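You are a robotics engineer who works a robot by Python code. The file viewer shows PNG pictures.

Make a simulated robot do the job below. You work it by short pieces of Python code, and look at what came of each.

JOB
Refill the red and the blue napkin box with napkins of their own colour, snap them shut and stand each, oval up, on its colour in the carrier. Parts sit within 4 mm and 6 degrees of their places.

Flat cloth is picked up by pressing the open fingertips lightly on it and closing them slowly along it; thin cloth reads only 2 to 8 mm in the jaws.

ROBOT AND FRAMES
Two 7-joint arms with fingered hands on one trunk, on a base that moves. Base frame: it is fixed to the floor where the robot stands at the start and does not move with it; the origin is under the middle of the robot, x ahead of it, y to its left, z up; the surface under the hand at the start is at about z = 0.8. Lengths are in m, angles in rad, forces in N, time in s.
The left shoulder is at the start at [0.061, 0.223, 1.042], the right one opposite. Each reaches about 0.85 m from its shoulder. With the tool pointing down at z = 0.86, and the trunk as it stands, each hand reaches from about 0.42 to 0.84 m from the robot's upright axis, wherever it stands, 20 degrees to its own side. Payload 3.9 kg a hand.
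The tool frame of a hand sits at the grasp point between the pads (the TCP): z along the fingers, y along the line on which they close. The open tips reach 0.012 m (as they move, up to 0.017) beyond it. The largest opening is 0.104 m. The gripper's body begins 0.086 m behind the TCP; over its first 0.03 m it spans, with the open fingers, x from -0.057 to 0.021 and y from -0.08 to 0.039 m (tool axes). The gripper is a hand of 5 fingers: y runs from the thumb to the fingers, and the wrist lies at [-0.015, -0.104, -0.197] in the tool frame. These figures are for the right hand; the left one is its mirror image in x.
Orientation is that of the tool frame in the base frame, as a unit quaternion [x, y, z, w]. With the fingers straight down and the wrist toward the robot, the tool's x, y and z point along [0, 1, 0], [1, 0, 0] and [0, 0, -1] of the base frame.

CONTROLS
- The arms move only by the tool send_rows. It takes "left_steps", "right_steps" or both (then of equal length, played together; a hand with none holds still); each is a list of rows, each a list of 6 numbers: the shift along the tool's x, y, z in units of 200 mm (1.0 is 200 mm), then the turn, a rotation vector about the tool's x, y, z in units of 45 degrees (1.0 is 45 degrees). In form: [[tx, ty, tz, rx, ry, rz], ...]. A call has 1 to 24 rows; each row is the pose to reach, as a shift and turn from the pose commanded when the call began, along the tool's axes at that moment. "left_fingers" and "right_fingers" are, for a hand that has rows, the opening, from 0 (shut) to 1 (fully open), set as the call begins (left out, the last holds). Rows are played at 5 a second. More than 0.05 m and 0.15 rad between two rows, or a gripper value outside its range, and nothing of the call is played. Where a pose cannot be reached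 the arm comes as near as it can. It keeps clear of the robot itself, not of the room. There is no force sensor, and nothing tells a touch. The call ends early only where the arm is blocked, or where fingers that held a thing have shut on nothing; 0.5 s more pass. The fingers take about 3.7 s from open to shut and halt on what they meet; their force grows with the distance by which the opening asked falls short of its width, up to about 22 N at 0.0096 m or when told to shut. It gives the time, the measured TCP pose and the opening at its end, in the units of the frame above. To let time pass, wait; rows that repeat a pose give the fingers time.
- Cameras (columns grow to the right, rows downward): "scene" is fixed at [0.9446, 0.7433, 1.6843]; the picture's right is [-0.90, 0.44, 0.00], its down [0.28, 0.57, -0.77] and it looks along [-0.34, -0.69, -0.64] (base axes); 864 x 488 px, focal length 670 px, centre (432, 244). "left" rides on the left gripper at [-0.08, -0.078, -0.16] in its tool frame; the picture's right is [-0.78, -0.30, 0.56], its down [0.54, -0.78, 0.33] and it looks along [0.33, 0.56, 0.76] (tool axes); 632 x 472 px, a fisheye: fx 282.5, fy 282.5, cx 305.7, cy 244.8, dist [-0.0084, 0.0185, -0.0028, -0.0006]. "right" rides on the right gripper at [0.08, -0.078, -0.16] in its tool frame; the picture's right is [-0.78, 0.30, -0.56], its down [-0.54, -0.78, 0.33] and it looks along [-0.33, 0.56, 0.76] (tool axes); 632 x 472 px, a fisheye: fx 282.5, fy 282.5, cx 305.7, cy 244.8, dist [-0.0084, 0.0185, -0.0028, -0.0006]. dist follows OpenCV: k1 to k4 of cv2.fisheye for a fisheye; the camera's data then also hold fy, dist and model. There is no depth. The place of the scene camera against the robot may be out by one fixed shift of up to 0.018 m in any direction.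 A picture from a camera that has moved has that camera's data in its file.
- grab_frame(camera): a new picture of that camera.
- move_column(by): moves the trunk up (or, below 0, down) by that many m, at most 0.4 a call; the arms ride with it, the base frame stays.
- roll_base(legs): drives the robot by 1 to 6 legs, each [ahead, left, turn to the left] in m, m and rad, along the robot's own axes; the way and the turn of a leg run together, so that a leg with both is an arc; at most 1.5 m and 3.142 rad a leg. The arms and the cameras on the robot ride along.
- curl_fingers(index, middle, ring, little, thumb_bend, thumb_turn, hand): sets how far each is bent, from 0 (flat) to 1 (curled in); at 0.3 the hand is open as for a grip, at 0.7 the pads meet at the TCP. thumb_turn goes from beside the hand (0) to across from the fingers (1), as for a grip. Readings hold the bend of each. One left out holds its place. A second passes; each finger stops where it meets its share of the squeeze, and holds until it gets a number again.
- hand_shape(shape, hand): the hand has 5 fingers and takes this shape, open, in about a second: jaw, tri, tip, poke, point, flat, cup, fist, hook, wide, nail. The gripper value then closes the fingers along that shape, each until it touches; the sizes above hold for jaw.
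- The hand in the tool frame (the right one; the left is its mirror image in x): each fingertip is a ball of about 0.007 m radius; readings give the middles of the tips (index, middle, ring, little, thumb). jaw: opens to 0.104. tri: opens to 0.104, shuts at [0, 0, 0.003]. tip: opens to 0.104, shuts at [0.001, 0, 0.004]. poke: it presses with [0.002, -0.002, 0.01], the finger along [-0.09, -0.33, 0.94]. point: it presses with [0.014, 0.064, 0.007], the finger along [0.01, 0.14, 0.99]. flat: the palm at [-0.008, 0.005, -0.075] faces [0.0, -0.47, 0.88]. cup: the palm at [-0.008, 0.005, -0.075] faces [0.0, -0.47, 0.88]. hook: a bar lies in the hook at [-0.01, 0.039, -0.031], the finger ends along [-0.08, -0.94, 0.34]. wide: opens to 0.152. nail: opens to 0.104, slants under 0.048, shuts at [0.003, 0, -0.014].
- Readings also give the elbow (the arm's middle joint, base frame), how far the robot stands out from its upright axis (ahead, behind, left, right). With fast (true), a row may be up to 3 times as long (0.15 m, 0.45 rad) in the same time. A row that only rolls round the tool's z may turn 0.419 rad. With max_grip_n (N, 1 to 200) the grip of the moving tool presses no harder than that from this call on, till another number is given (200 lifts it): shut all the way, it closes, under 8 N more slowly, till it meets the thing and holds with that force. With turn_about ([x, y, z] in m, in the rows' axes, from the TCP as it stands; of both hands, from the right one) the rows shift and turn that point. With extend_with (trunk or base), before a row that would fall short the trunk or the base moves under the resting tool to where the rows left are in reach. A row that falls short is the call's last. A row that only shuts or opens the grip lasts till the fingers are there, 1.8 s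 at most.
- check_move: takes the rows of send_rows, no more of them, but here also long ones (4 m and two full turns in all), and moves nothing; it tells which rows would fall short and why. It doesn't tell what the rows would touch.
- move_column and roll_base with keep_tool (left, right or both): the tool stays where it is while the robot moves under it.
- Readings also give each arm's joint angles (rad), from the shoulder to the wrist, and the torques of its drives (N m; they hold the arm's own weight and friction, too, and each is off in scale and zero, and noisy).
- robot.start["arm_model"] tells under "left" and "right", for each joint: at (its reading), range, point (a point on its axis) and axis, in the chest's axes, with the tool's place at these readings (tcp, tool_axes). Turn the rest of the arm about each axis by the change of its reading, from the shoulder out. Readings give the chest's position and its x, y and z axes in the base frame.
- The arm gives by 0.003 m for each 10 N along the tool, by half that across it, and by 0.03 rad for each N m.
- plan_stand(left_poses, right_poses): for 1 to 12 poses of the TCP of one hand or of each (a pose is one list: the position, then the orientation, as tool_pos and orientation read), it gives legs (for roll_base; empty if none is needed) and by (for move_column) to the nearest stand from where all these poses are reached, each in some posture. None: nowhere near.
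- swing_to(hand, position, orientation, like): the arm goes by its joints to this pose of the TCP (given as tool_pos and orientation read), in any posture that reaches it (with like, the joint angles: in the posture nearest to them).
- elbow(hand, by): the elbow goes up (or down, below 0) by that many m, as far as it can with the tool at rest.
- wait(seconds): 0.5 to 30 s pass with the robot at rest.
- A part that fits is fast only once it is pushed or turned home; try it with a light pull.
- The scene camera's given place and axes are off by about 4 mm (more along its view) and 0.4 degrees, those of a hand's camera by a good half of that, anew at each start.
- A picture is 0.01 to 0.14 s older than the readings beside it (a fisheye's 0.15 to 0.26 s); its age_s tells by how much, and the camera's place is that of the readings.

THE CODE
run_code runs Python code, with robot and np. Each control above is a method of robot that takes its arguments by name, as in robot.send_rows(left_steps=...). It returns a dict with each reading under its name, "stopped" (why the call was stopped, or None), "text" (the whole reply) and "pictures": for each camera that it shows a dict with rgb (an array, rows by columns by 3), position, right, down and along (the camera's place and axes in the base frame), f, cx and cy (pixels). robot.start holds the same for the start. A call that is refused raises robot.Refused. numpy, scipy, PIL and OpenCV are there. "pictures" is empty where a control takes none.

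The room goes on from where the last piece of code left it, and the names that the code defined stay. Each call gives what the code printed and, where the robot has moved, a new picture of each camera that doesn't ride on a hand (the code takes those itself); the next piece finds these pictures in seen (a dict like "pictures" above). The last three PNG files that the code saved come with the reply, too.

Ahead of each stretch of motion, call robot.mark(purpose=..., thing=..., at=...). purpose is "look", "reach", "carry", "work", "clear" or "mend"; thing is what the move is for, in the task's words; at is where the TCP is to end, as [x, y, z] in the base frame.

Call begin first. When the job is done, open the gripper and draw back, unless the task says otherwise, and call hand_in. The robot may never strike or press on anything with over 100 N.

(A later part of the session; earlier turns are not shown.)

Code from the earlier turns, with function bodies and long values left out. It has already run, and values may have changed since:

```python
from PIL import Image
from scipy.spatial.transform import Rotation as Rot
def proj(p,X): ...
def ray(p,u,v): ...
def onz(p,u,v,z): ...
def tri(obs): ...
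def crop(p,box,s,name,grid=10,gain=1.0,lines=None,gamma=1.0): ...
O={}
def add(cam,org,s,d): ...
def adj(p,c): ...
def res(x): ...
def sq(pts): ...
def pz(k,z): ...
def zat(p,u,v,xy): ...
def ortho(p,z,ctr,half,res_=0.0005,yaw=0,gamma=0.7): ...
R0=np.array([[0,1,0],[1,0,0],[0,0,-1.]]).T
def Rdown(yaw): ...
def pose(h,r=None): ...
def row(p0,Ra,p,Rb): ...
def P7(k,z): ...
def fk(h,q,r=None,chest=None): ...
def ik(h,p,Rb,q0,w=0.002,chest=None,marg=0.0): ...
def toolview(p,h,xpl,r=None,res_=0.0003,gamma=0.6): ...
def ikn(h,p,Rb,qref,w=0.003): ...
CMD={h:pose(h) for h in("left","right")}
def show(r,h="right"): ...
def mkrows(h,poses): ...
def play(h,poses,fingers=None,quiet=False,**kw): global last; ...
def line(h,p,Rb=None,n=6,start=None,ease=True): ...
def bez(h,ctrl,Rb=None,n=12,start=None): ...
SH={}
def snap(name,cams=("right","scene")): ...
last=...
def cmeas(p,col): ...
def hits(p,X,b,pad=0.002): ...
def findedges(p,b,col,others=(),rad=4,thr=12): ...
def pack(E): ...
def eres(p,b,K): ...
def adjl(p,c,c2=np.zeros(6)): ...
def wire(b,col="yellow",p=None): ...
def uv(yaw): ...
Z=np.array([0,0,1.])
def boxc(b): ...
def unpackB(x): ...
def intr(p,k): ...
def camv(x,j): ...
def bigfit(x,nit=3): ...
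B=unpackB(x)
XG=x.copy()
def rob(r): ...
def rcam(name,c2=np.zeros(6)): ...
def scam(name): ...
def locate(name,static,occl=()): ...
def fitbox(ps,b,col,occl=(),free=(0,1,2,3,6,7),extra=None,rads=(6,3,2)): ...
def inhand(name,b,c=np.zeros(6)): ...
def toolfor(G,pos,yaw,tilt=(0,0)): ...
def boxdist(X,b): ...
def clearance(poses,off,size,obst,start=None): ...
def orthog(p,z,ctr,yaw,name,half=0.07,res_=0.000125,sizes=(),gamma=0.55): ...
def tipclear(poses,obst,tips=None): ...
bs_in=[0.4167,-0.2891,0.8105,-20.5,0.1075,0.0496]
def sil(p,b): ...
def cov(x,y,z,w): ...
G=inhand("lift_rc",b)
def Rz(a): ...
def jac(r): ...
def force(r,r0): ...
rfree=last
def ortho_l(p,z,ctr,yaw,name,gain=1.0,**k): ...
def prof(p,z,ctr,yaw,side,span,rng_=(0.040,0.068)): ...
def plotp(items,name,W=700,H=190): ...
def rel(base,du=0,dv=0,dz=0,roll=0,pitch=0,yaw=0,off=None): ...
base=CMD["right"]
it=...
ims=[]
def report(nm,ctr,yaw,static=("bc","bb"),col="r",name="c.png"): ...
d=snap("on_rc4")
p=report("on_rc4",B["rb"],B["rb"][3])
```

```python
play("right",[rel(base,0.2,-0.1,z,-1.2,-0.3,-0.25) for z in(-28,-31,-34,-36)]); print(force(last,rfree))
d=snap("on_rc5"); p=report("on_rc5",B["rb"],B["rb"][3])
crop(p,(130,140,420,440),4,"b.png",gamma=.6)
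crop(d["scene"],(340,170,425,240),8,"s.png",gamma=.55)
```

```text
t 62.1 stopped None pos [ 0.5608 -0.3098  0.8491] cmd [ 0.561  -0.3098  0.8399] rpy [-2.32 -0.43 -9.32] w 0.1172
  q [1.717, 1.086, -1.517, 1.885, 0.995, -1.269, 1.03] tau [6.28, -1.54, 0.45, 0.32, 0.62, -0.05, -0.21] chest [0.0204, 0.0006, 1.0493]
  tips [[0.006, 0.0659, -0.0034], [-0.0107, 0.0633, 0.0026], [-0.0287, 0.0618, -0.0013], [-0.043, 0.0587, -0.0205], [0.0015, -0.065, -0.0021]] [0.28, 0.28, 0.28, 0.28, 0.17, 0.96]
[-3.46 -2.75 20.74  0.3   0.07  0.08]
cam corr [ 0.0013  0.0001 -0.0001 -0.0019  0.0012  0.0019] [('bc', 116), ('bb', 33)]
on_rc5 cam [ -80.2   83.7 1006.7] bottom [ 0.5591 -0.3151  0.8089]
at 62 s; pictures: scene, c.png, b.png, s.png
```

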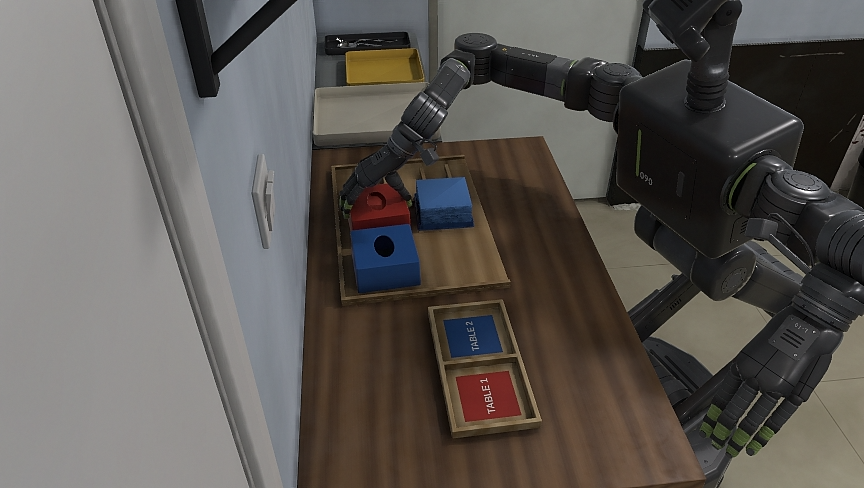

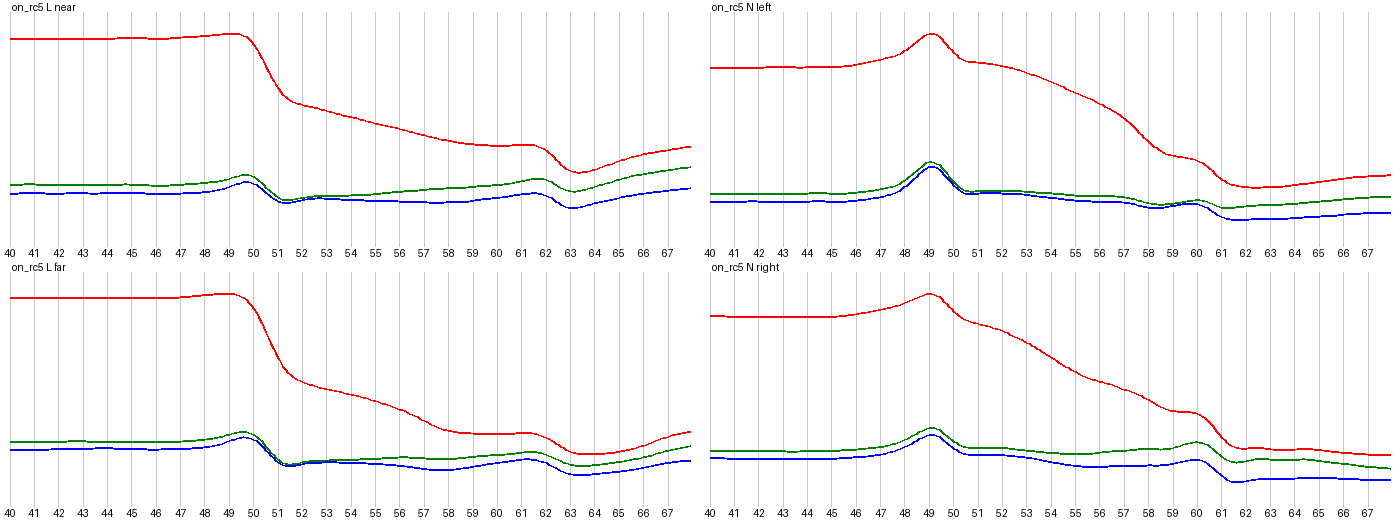

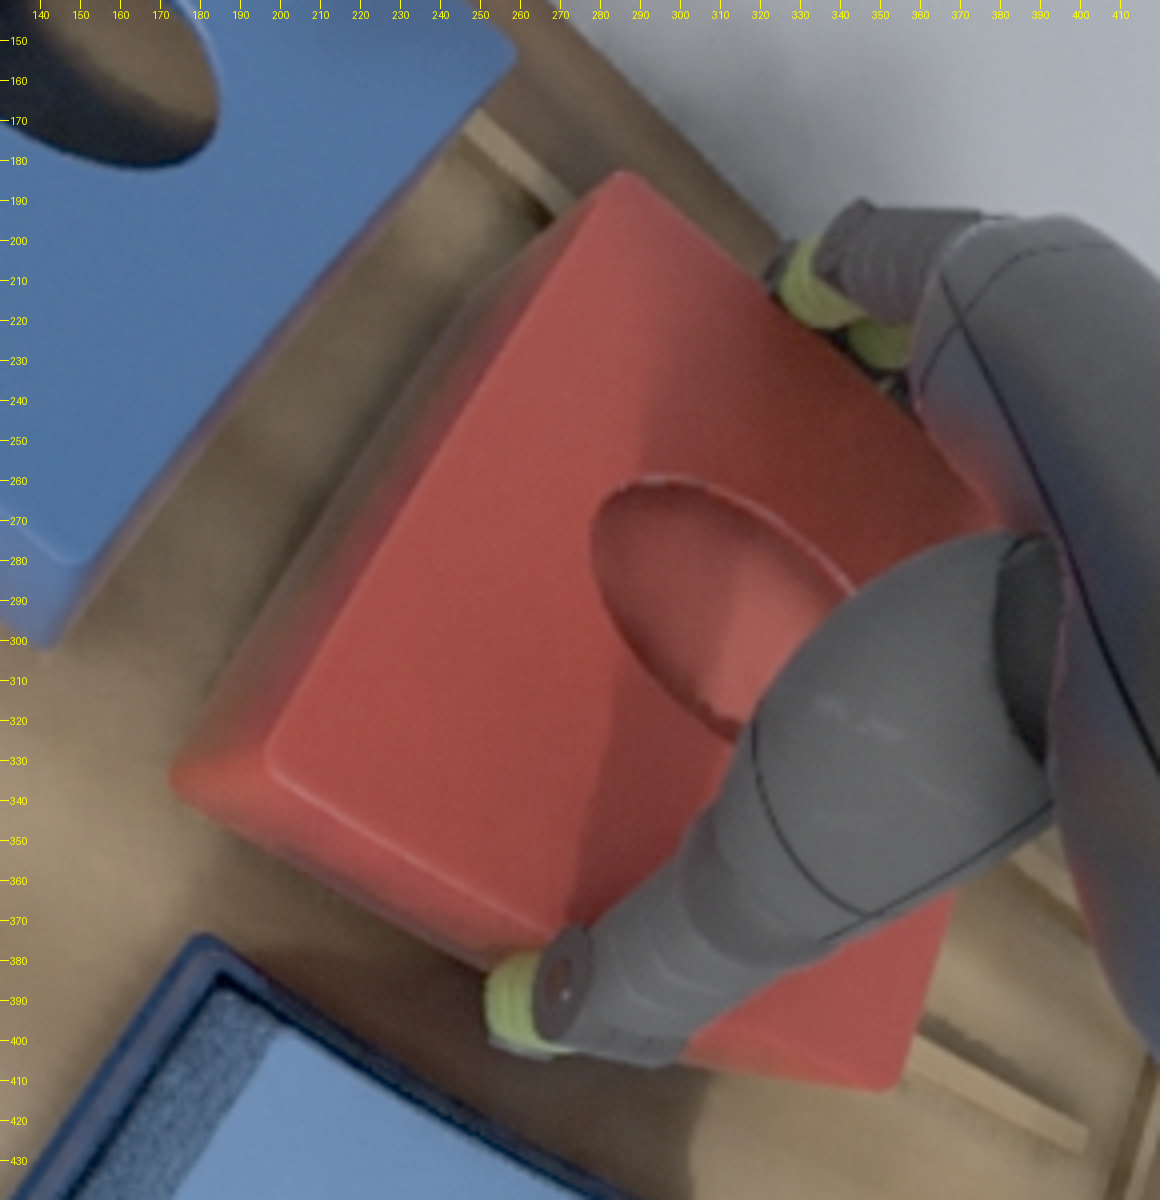

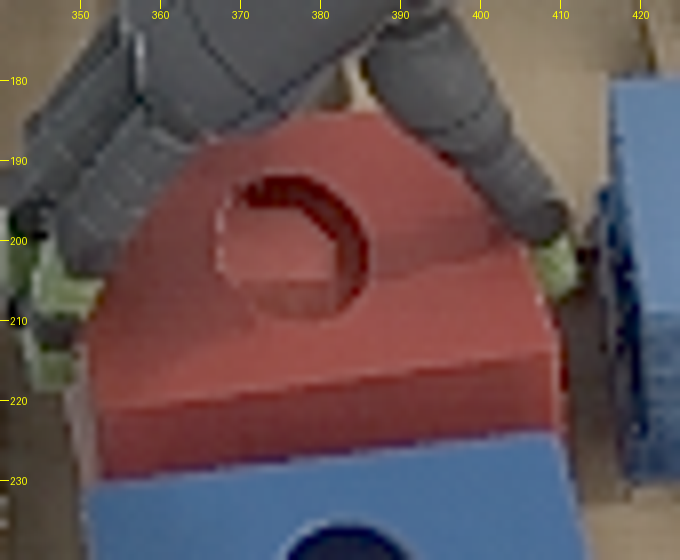

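```python
robot.mark(purpose="work",thing="red napkin box: light pull to check the snap",at=[0.561,-0.310,0.865])
play("right",[rel(base,0.2,-0.1,z,-1.2,-0.3,-0.25) for z in(-30,-24,-19,-14,-11,-10)]); print(force(last,rfree))
d=snap("pull_rc2"); p=report("pull_rc2",B["rb"],B["rb"][3])
crop(p,(130,140,420,440),4,"b.png",gamma=.6)
crop(d["scene"],(340,170,425,240),8,"s.png",gamma=.55)
c0,Ra=CMD["right"]
Rt=Rz(-18+13.6)@Ra; tp=np.array([0.574,0.175,0.835])-Rt@G[0]
path=bez("right",[[c0[0],c0[1],0.965],[0.56,-0.2,0.945],[tp[0],tp[1],0.94],tp],Rt,n=22)
print(clearance(path,G[0],0.125,dict(bs=bs_in,bc=B["bc"])))
print(robot.check_move(right_steps=mkrows("right",path+[(tp-0.025*Z,Rt)]))["text"])
```

```text
t 63.7 stopped None pos [ 0.5625 -0.3097  0.8635] cmd [ 0.561  -0.3098  0.8659] rpy [-2.41 -0.36 -9.16] w 0.1171
  q [1.742, 1.086, -1.492, 1.887, 1.025, -1.304, 1.009] tau [19.99, 0.52, 7.33, 0.1, -0.81, 0.52, -0.14] chest [0.023, 0.0004, 1.0489]
  tips [[0.0054, 0.0691, -0.0044], [-0.0115, 0.0648, 0.002], [-0.028, 0.0648, -0.0018], [-0.0425, 0.06, -0.0209], [0.002, -0.0633, -0.0006]] [0.25, 0.27, 0.27, 0.27, 0.38, 0.96]
[-0.59 -0.04 -0.99  0.06 -0.11 -0.01]
cam corr [-0.0002  0.0011 -0.0003 -0.0011  0.0016 -0.0008] [('bc', 118), ('bb', 37)]
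pull_rc2 cam [ -80.2   83.3 1020.7] bottom [ 0.5608 -0.315   0.8233]
{'bs': 0.0193, 'bc': 0.0162}
every row is in reach
right fingertips at the last pose, as now bent (base frame): [[0.645, 0.169, 0.854], [0.637, 0.153, 0.849], [0.632, 0.137, 0.853], [0.625, 0.125, 0.874], [0.516, 0.196, 0.85]]
at 64 s; pictures: scene, c.png, b.png, s.png
```

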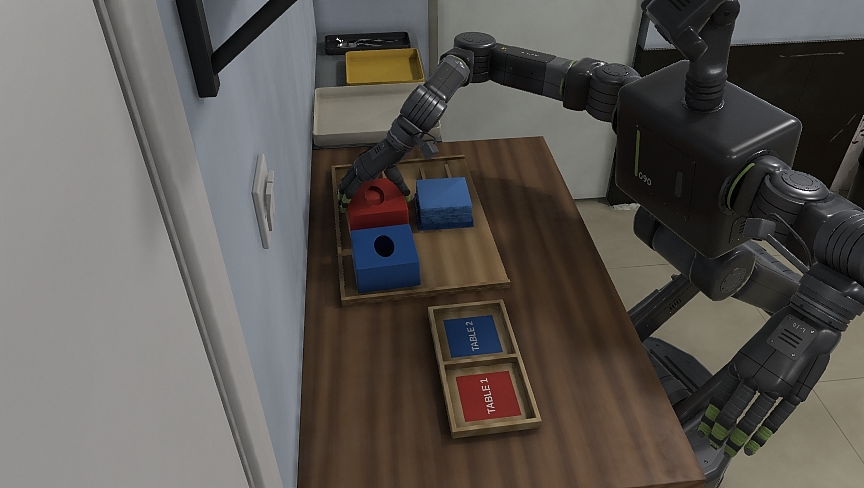

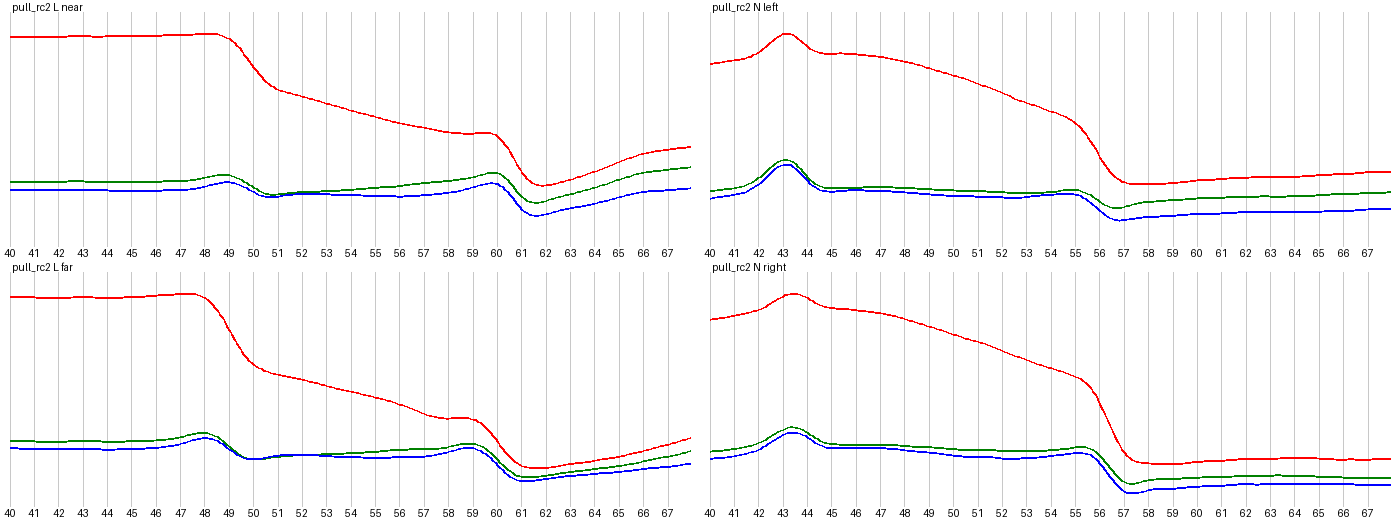

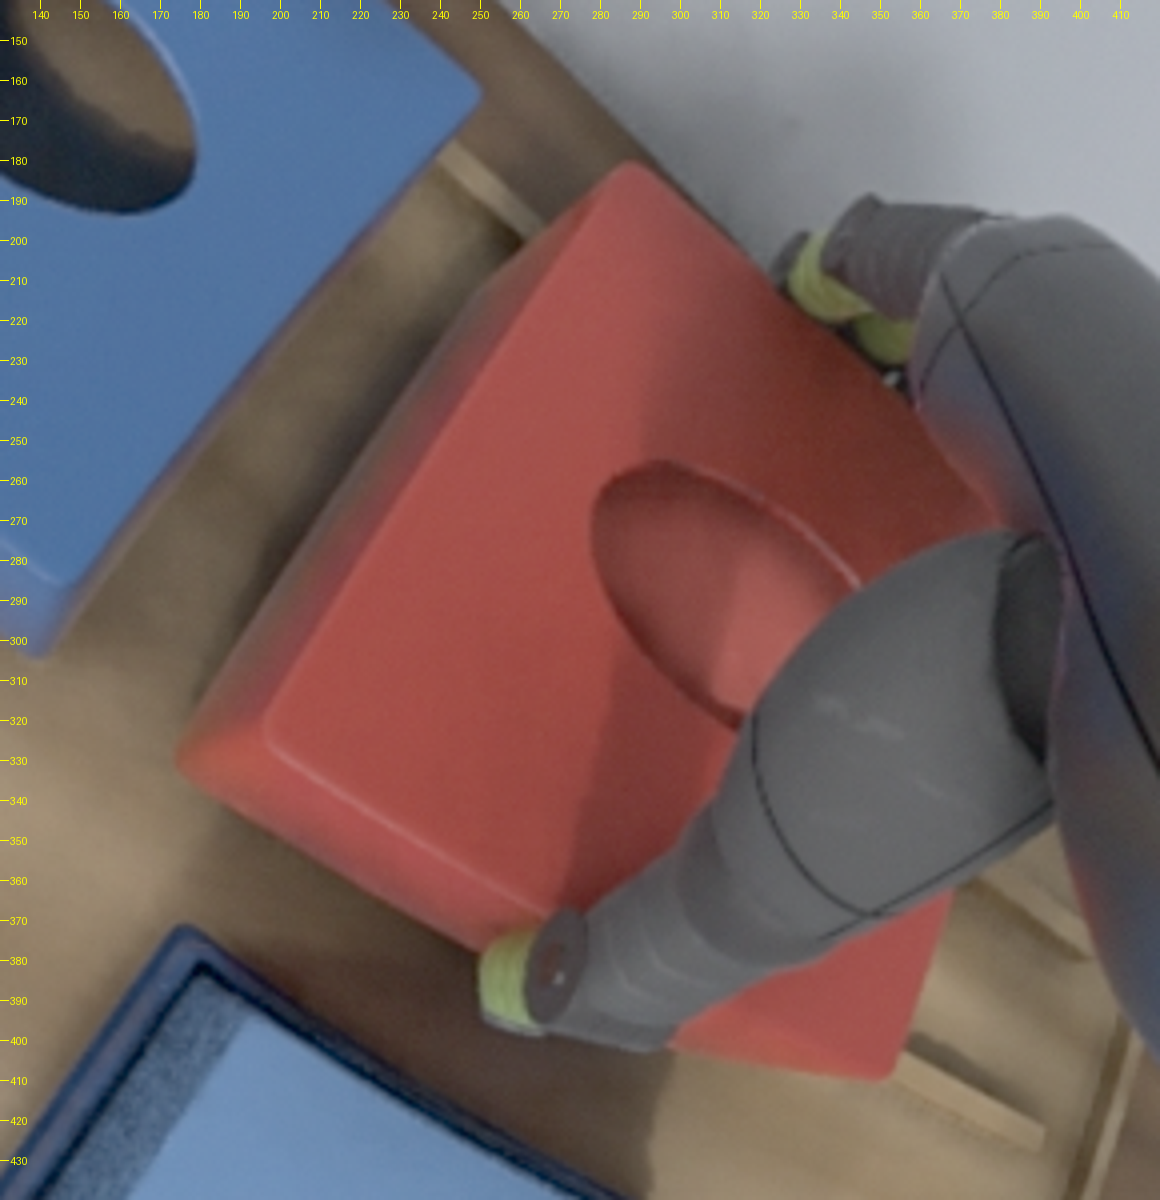

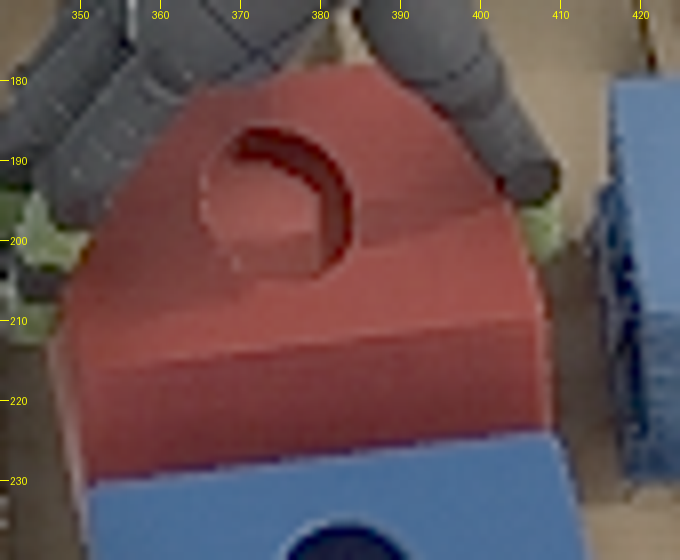

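```python
C={"scene":camv(XG,0),"left":camv(XG,1),"right":camv(XG,2)}
for k in("blFL","blFR","blNL","blNR","rlFL","rlFR","rlNR","caFR","caNR","caFL"):
    print(k,tri([(C[c],u,v) for c,u,v in O[k]]))
for n,z in dict(bl=.808,rl=.808,ca=.822).items(): print(n,sq([pz(n+k,z) for k in("FL","FR","NR","NL")]))
p=rcam("pull_rc2")
b=fitbox([p],cov(0.564,-0.316,0.823,-14.3),"r",[],free=(0,1,2,3)); G2=inhand("pull_rc2",b); print(G2)
crop(p,(130,140,420,440),4,"b.png",gamma=.6,lines=wire(b,p=p))
orthog(rcam("lift_rc"),0.822,[0.5336,0.053],-18,"a.png",half=0.08,res_=0.00016)
```

```text
blFL (array([0.59174063, 0.08384492, 0.80902544]), [array([0.2, 0.1]), array([-0.3, -0.3]), array([ 0.6, -0.1])])
blFR (array([ 0.56434234, -0.00117226,  0.80899403]), [array([0.3, 0.1]), array([-0.3, -0.2]), array([ 0.4, -0.1])])
blNL (array([0.50612303, 0.11117069, 0.80947933]), [array([0.1, 0.1]), array([-0.2, -0.3]), array([ 0.4, -0.2])])
blNR (array([0.47906252, 0.02599398, 0.80880268]), [array([-0.1,  0.2]), array([-0.2, -0.1]), array([-0.1, -0.1])])
rlFL (array([0.63201197, 0.20807176, 0.80870571]), [array([ 0.1, -0.4]), array([0.5, 0. ])])
rlFR (array([0.60445704, 0.12355185, 0.80872212]), [array([ 0.1, -0.4]), array([0.4, 0. ])])
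rlNR (array([0.5194504 , 0.15074288, 0.80855686]), [array([ 0. , -0.1]), array([ 0.1, -0. ])])
caFR (array([ 0.57970462, -0.03244897,  0.82086049]), [array([0.1, 0.3]), array([-0.4, -0.3]), array([ 0.3, -0.2])])
caNR (array([0.44863916, 0.00938912, 0.82047709]), [array([-0.5,  0.3]), array([ 0. , -0.6]), array([-0.1,  0. ])])
caFL (array([0.66308294, 0.22441478, 0.82252055]), [array([ 0.2, -1. ]), array([1.2, 0.2])])
bl (array([0.5353, 0.0551]), np.float64(0.0899), np.float64(0.0896), np.float64(-17.7), np.float64(-17.72))
rl (array([0.5755, 0.1792]), np.float64(0.0895), np.float64(0.0887), np.float64(-17.58), np.float64(-17.98))
ca (array([0.5556, 0.1167]), np.float64(0.1378), np.float64(0.2691), np.float64(-17.4), np.float64(-17.89))
box [  0.5635  -0.3196   0.8221 -13.8604   0.1203   0.0594   0.       0.       0.1164] n [67] rms [0.76] sd [0.0001 0.0002 0.0004 0.1776]
(array([-0.00786642,  0.00232319,  0.0417728 ]), array([[-0.08156112,  0.99578021, -0.042066  ],
       [ 0.99662182,  0.08189244,  0.00621125],
       [ 0.00962993, -0.0414173 , -0.99909553]]))
at 64 s; pictures: b.png, a.png
```

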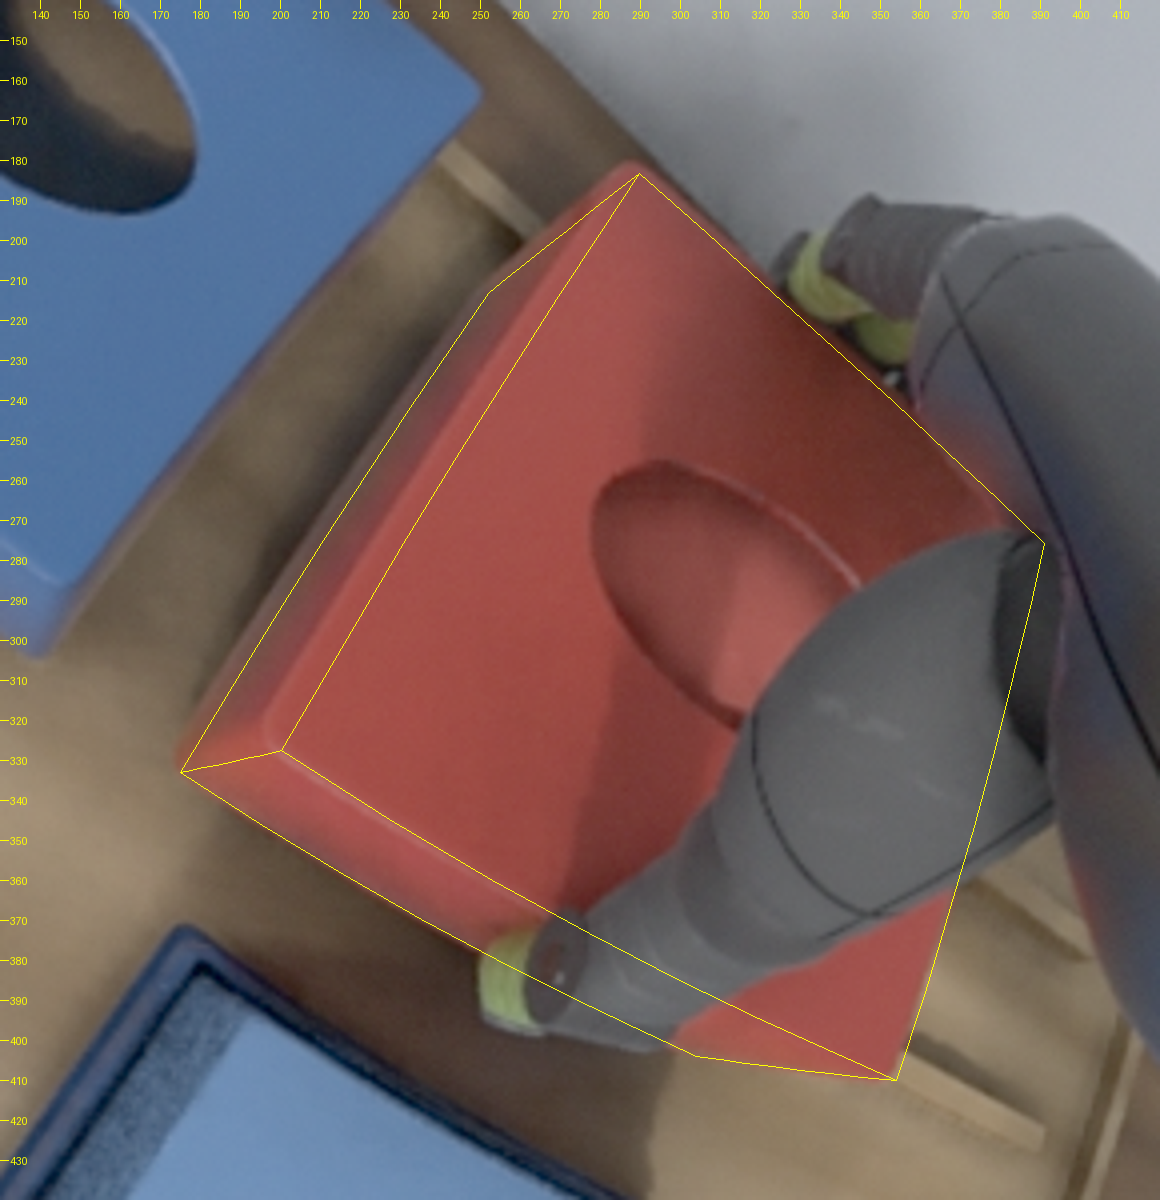

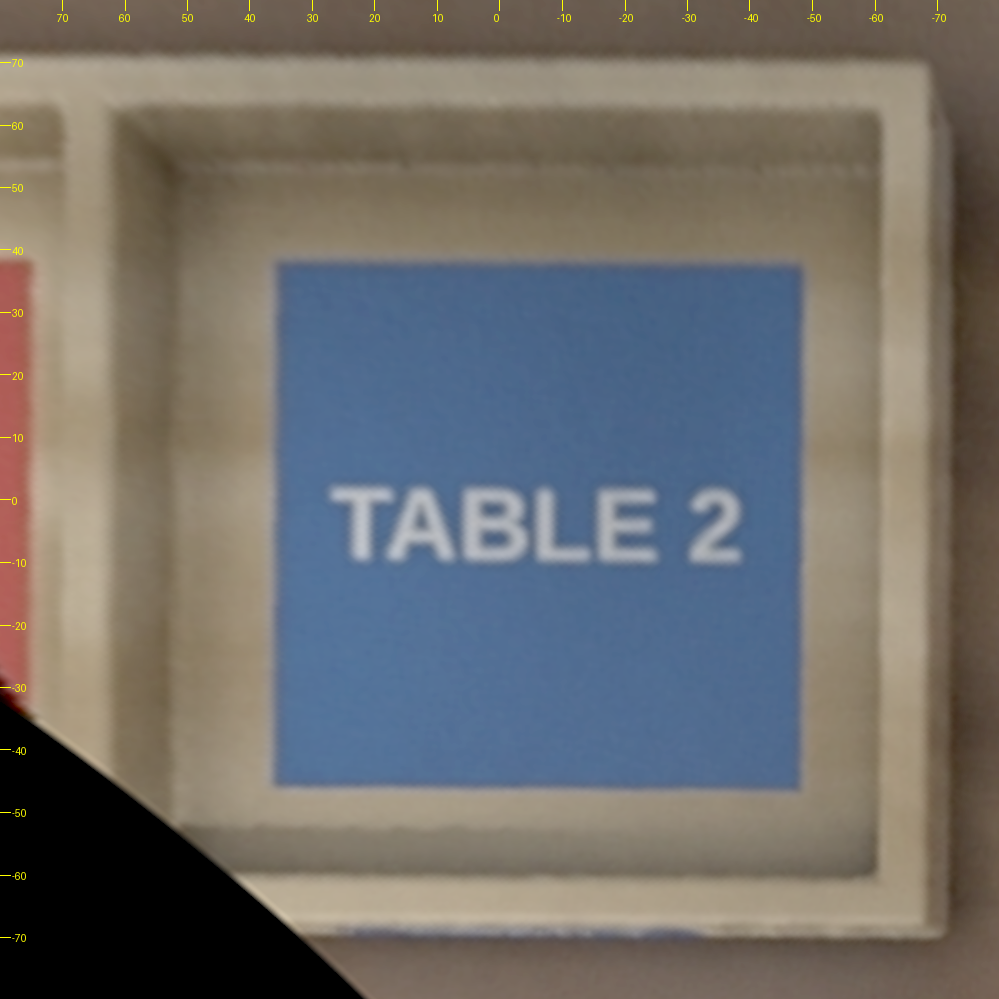

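```python
pp,Rm=pose("right"); G=(Rm.T@np.array([0.0012,-0.0061,-0.0425]),Rm.T@boxc([0,0,0,-14.3,1,1,-1.1,-0.5])[1])
c0,Ra=CMD["right"]
tp,Rt=toolfor(G,[0.5745,0.177,0.836],-18.0); print(tp,Rot.from_matrix(Rt@R0.T).as_euler("xyz",degrees=True))
path=bez("right",[[c0[0],c0[1],0.965],[0.56,-0.2,0.945],[tp[0],tp[1],0.935],tp],Rt,n=24)
print(clearance(path,G[0],0.125,dict(bs=bs_in,bc=B["bc"])))
ck=robot.check_move(right_steps=mkrows("right",path))["text"]; print(ck)
if ck.startswith("every row"):
    robot.mark(purpose="carry",thing="red napkin box to the red place in the carrier",at=[tp[0],tp[1],0.851])
    play("right",path)
    d=snap("hov_rbox"); p=rcam("hov_rbox")
    crop(p,(130,140,420,440),4,"b.png",gamma=.6)
    orthog(p,0.8225,[0.575,0.177],-18,"a.png",half=0.08,res_=0.00014)
    crop(d["scene"],(415,290,555,445),7,"s.png",gamma=.6)
    U,V=uv(-18); cp=p["position"]-[0.575,0.177,0]; print(cp@U,cp@V,cp[2])
```

```text
[0.5737964  0.18227275 0.87862163] [ -1.27061205   0.04360116 -12.86128846]
{'bs': 0.0222, 'bc': 0.0154}
every row is in reach
right fingertips at the last pose, as now bent (base frame): [[0.643, 0.172, 0.882], [0.635, 0.156, 0.876], [0.63, 0.14, 0.881], [0.623, 0.127, 0.901], [0.513, 0.197, 0.879]]
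t 69.6 stopped None pos [0.5747 0.1796 0.8806] cmd [0.5738 0.1823 0.8786] rpy [ -1.41   0.25 -12.92] w 0.1175
  q [1.843, -0.349, -1.569, 0.922, 1.014, -1.567, 1.482] tau [24.0, 2.25, 4.48, -0.35, -0.98, 0.28, -0.15] chest [0.0235, 0.0034, 1.0482]
  tips [[0.0057, 0.0678, -0.0035], [-0.0115, 0.0648, 0.002], [-0.028, 0.0648, -0.0018], [-0.0427, 0.0592, -0.0209], [0.002, -0.0633, -0.0006]] [0.26, 0.27, 0.27, 0.26, 0.38, 0.97]
-0.0816116689759885 0.0781819528792767 1.03892458889666
at 70 s; pictures: scene, b.png, a.png, s.png
```

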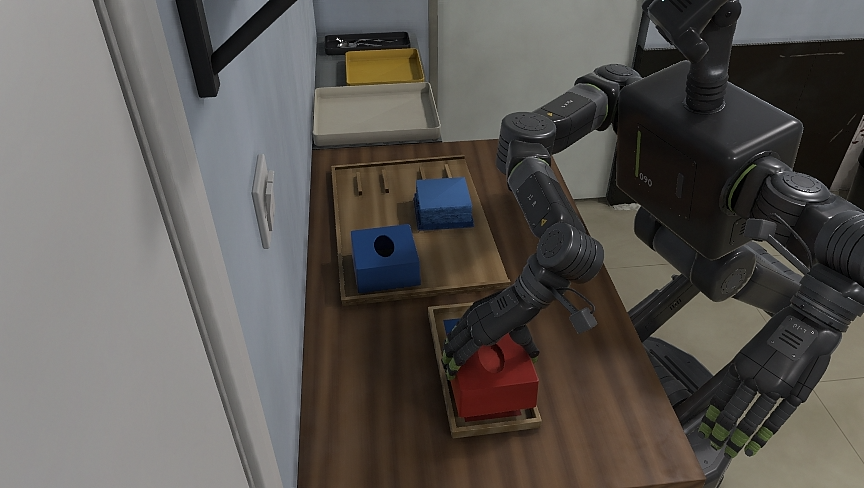

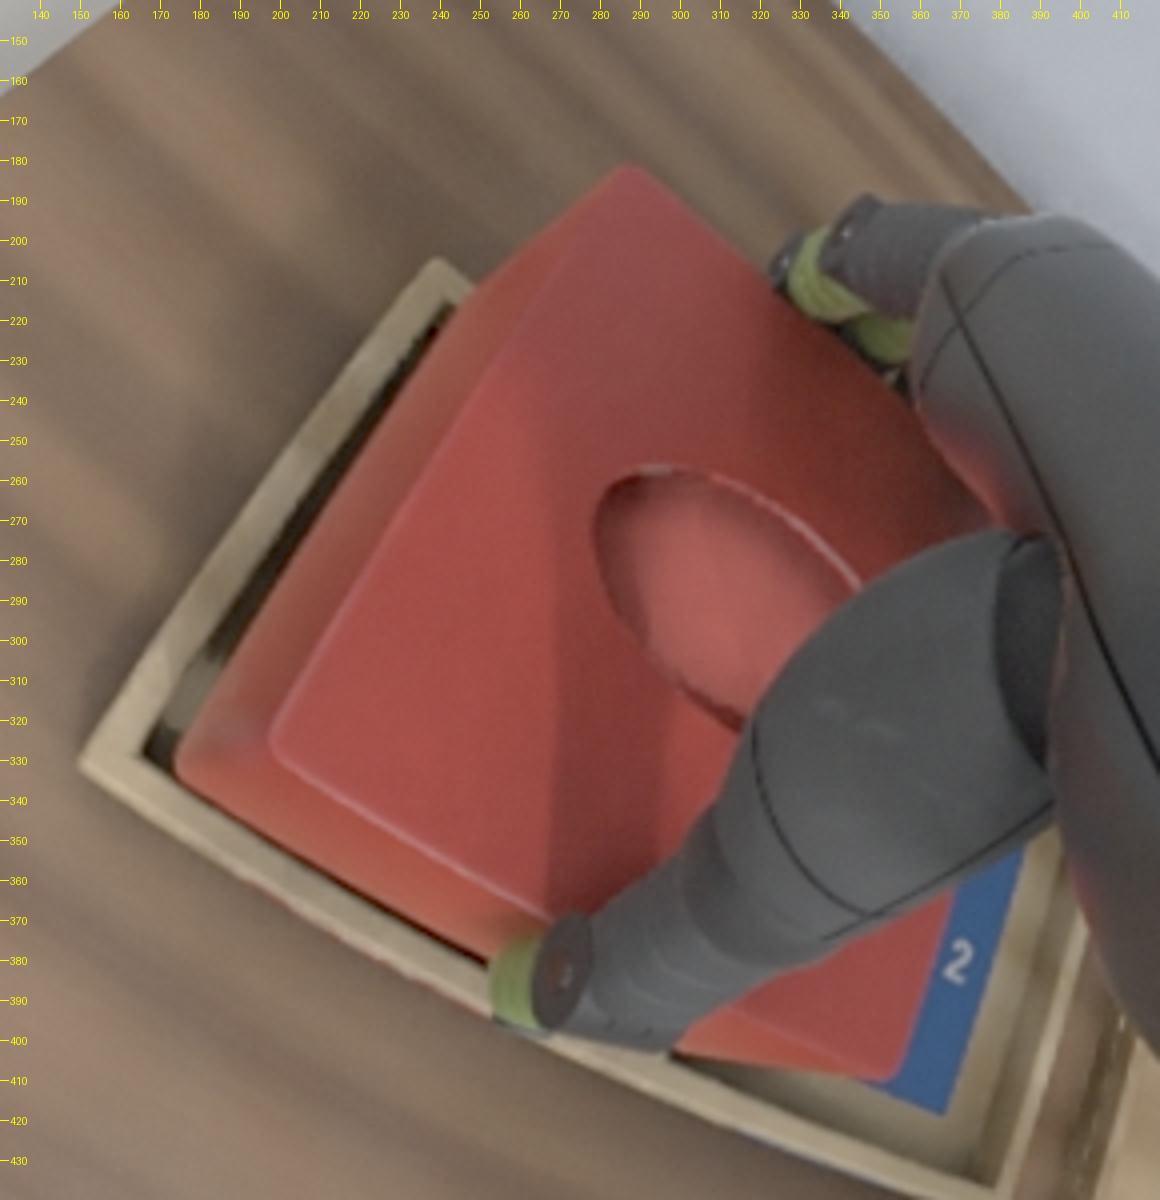

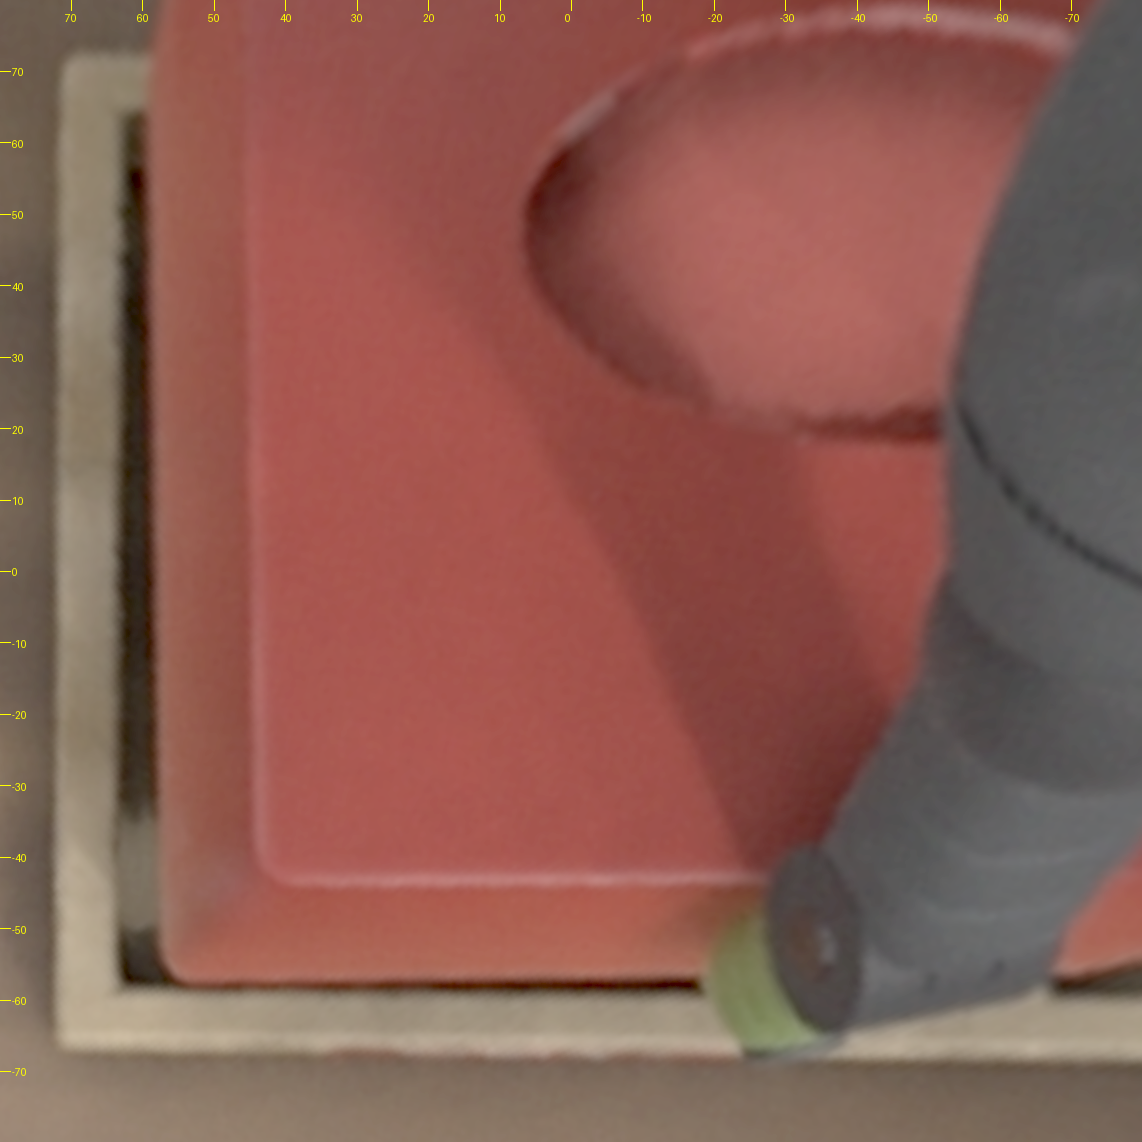

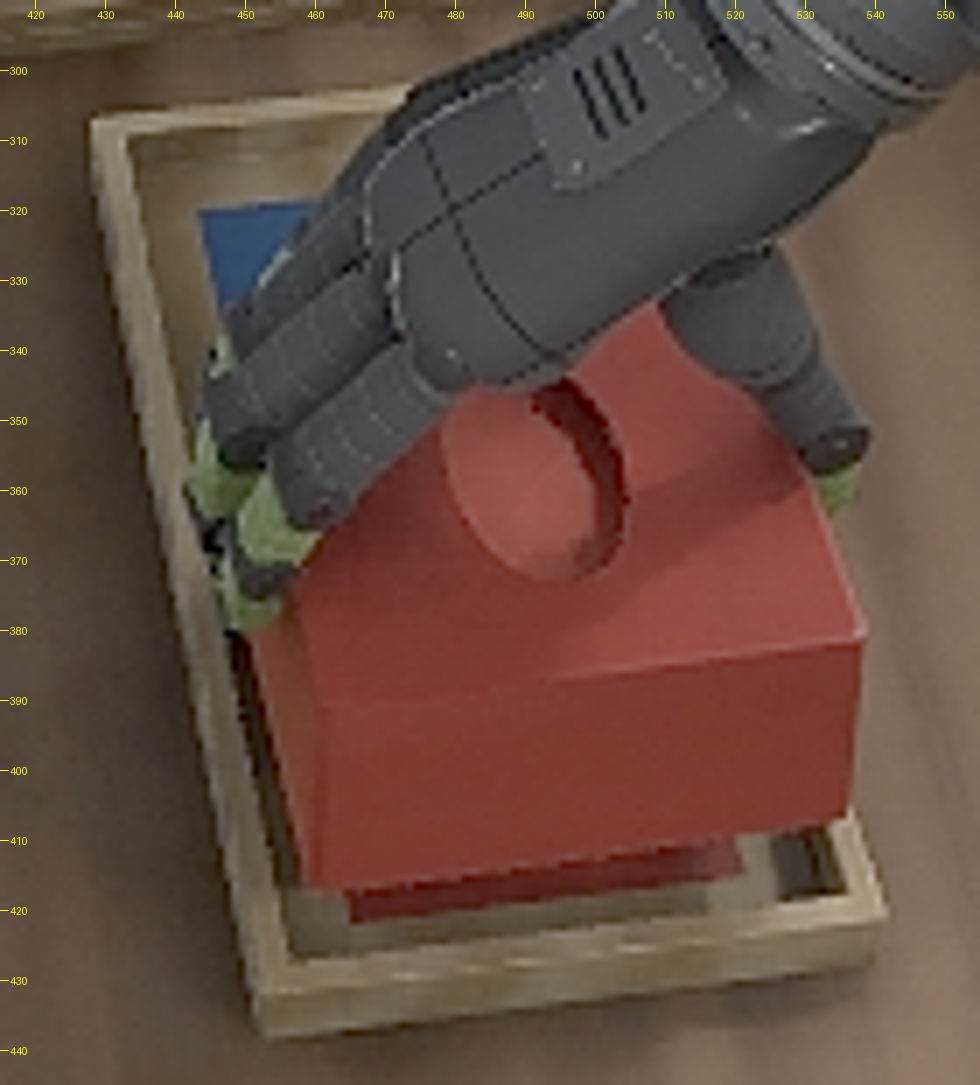

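```python
base=CMD["right"]
play("right",[rel(base,1.7,1.2,z,0,0,-0.9) for z in(-5,-10,-12.5,-13)]); rfree=last
d=snap("hov_rbox2"); p=rcam("hov_rbox2")
orthog(p,0.8225,[0.575,0.177],-18,"a.png",half=0.08,res_=0.00014)
crop(d["scene"],(415,290,555,445),7,"s.png",gamma=.6)
cp=p["position"]-[0.575,0.177,0]; print(cp@U,cp@V,cp[2])
```

```text
t 70.9 stopped None pos [0.5757 0.1821 0.8641] cmd [0.5759 0.1829 0.8656] rpy [ -1.51   0.31 -13.65] w 0.1175
  q [1.815, -0.363, -1.583, 0.895, 0.998, -1.552, 1.491] tau [24.63, 0.61, 4.43, -0.3, -1.0, 0.17, -0.15] chest [0.0236, 0.0034, 1.0482]
  tips [[0.0057, 0.0678, -0.0035], [-0.0115, 0.0648, 0.002], [-0.028, 0.0648, -0.0018], [-0.0427, 0.0592, -0.0209], [0.002, -0.0633, -0.0006]] [0.26, 0.27, 0.27, 0.26, 0.38, 0.97]
-0.07976775543407137 0.08139551082051376 1.022128193082105
at 71 s; pictures: scene, a.png, s.png
```

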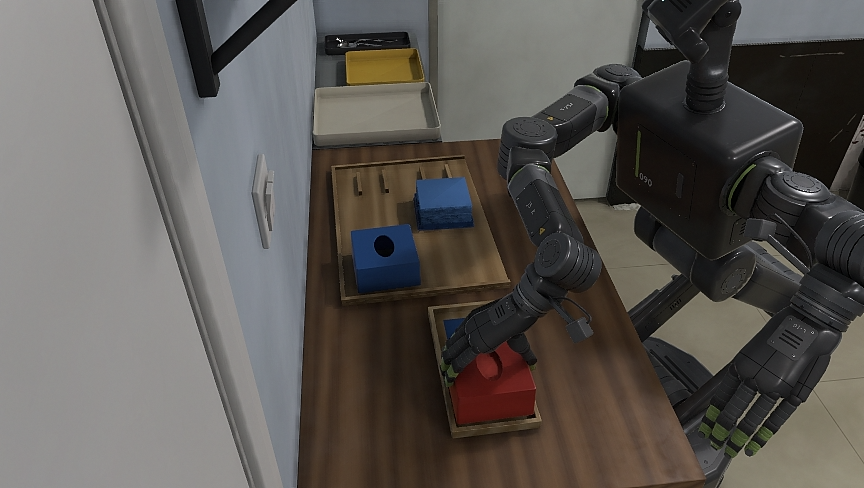

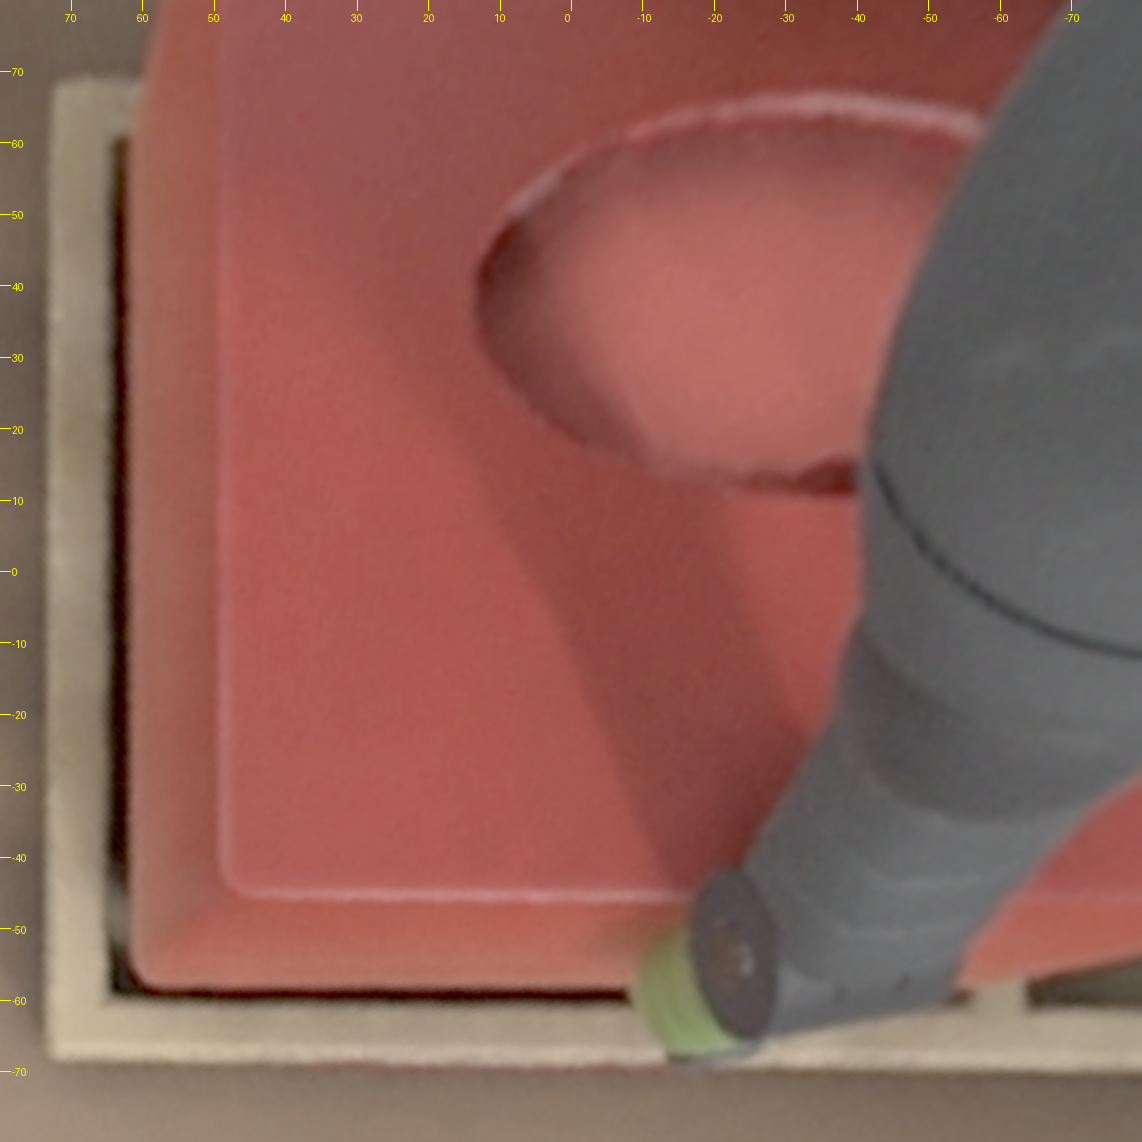

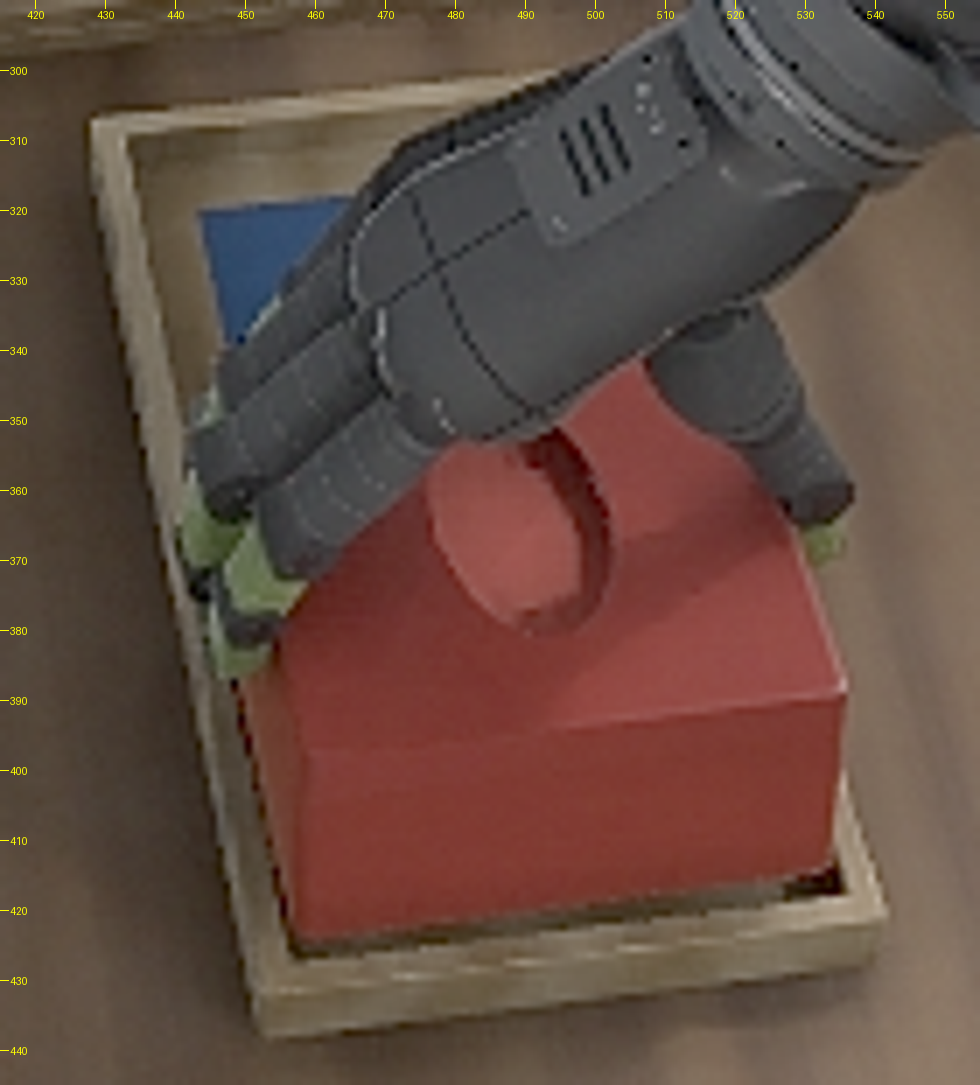

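```python
play("right",[rel(base,1.3,2.0,z,0,0,-0.95) for z in(-14,-18,-23,-27,-29)]); print(force(last,rfree))
d=snap("in_rbox"); p=rcam("in_rbox")
orthog(p,0.8225,[0.575,0.177],-18,"a.png",half=0.08,res_=0.00014)
crop(d["scene"],(415,290,555,445),7,"s.png",gamma=.6)
```

```text
t 72.2 stopped None pos [0.5764 0.1828 0.8484] cmd [0.5757 0.1838 0.8496] rpy [ -1.49   0.15 -13.65] w 0.1172
  q [1.784, -0.368, -1.599, 0.89, 0.977, -1.534, 1.503] tau [23.77, 1.33, 4.13, -0.28, -0.8, 0.01, -0.15] chest [0.0235, 0.0034, 1.0482]
  tips [[0.0054, 0.0684, -0.0041], [-0.0115, 0.0648, 0.002], [-0.028, 0.0648, -0.0018], [-0.0434, 0.0588, -0.0213], [0.002, -0.0633, -0.0006]] [0.26, 0.27, 0.27, 0.27, 0.38, 0.96]
[ 0.49  1.11  1.41 -0.13  0.01 -0.03]
at 72 s; pictures: scene, a.png, s.png
```

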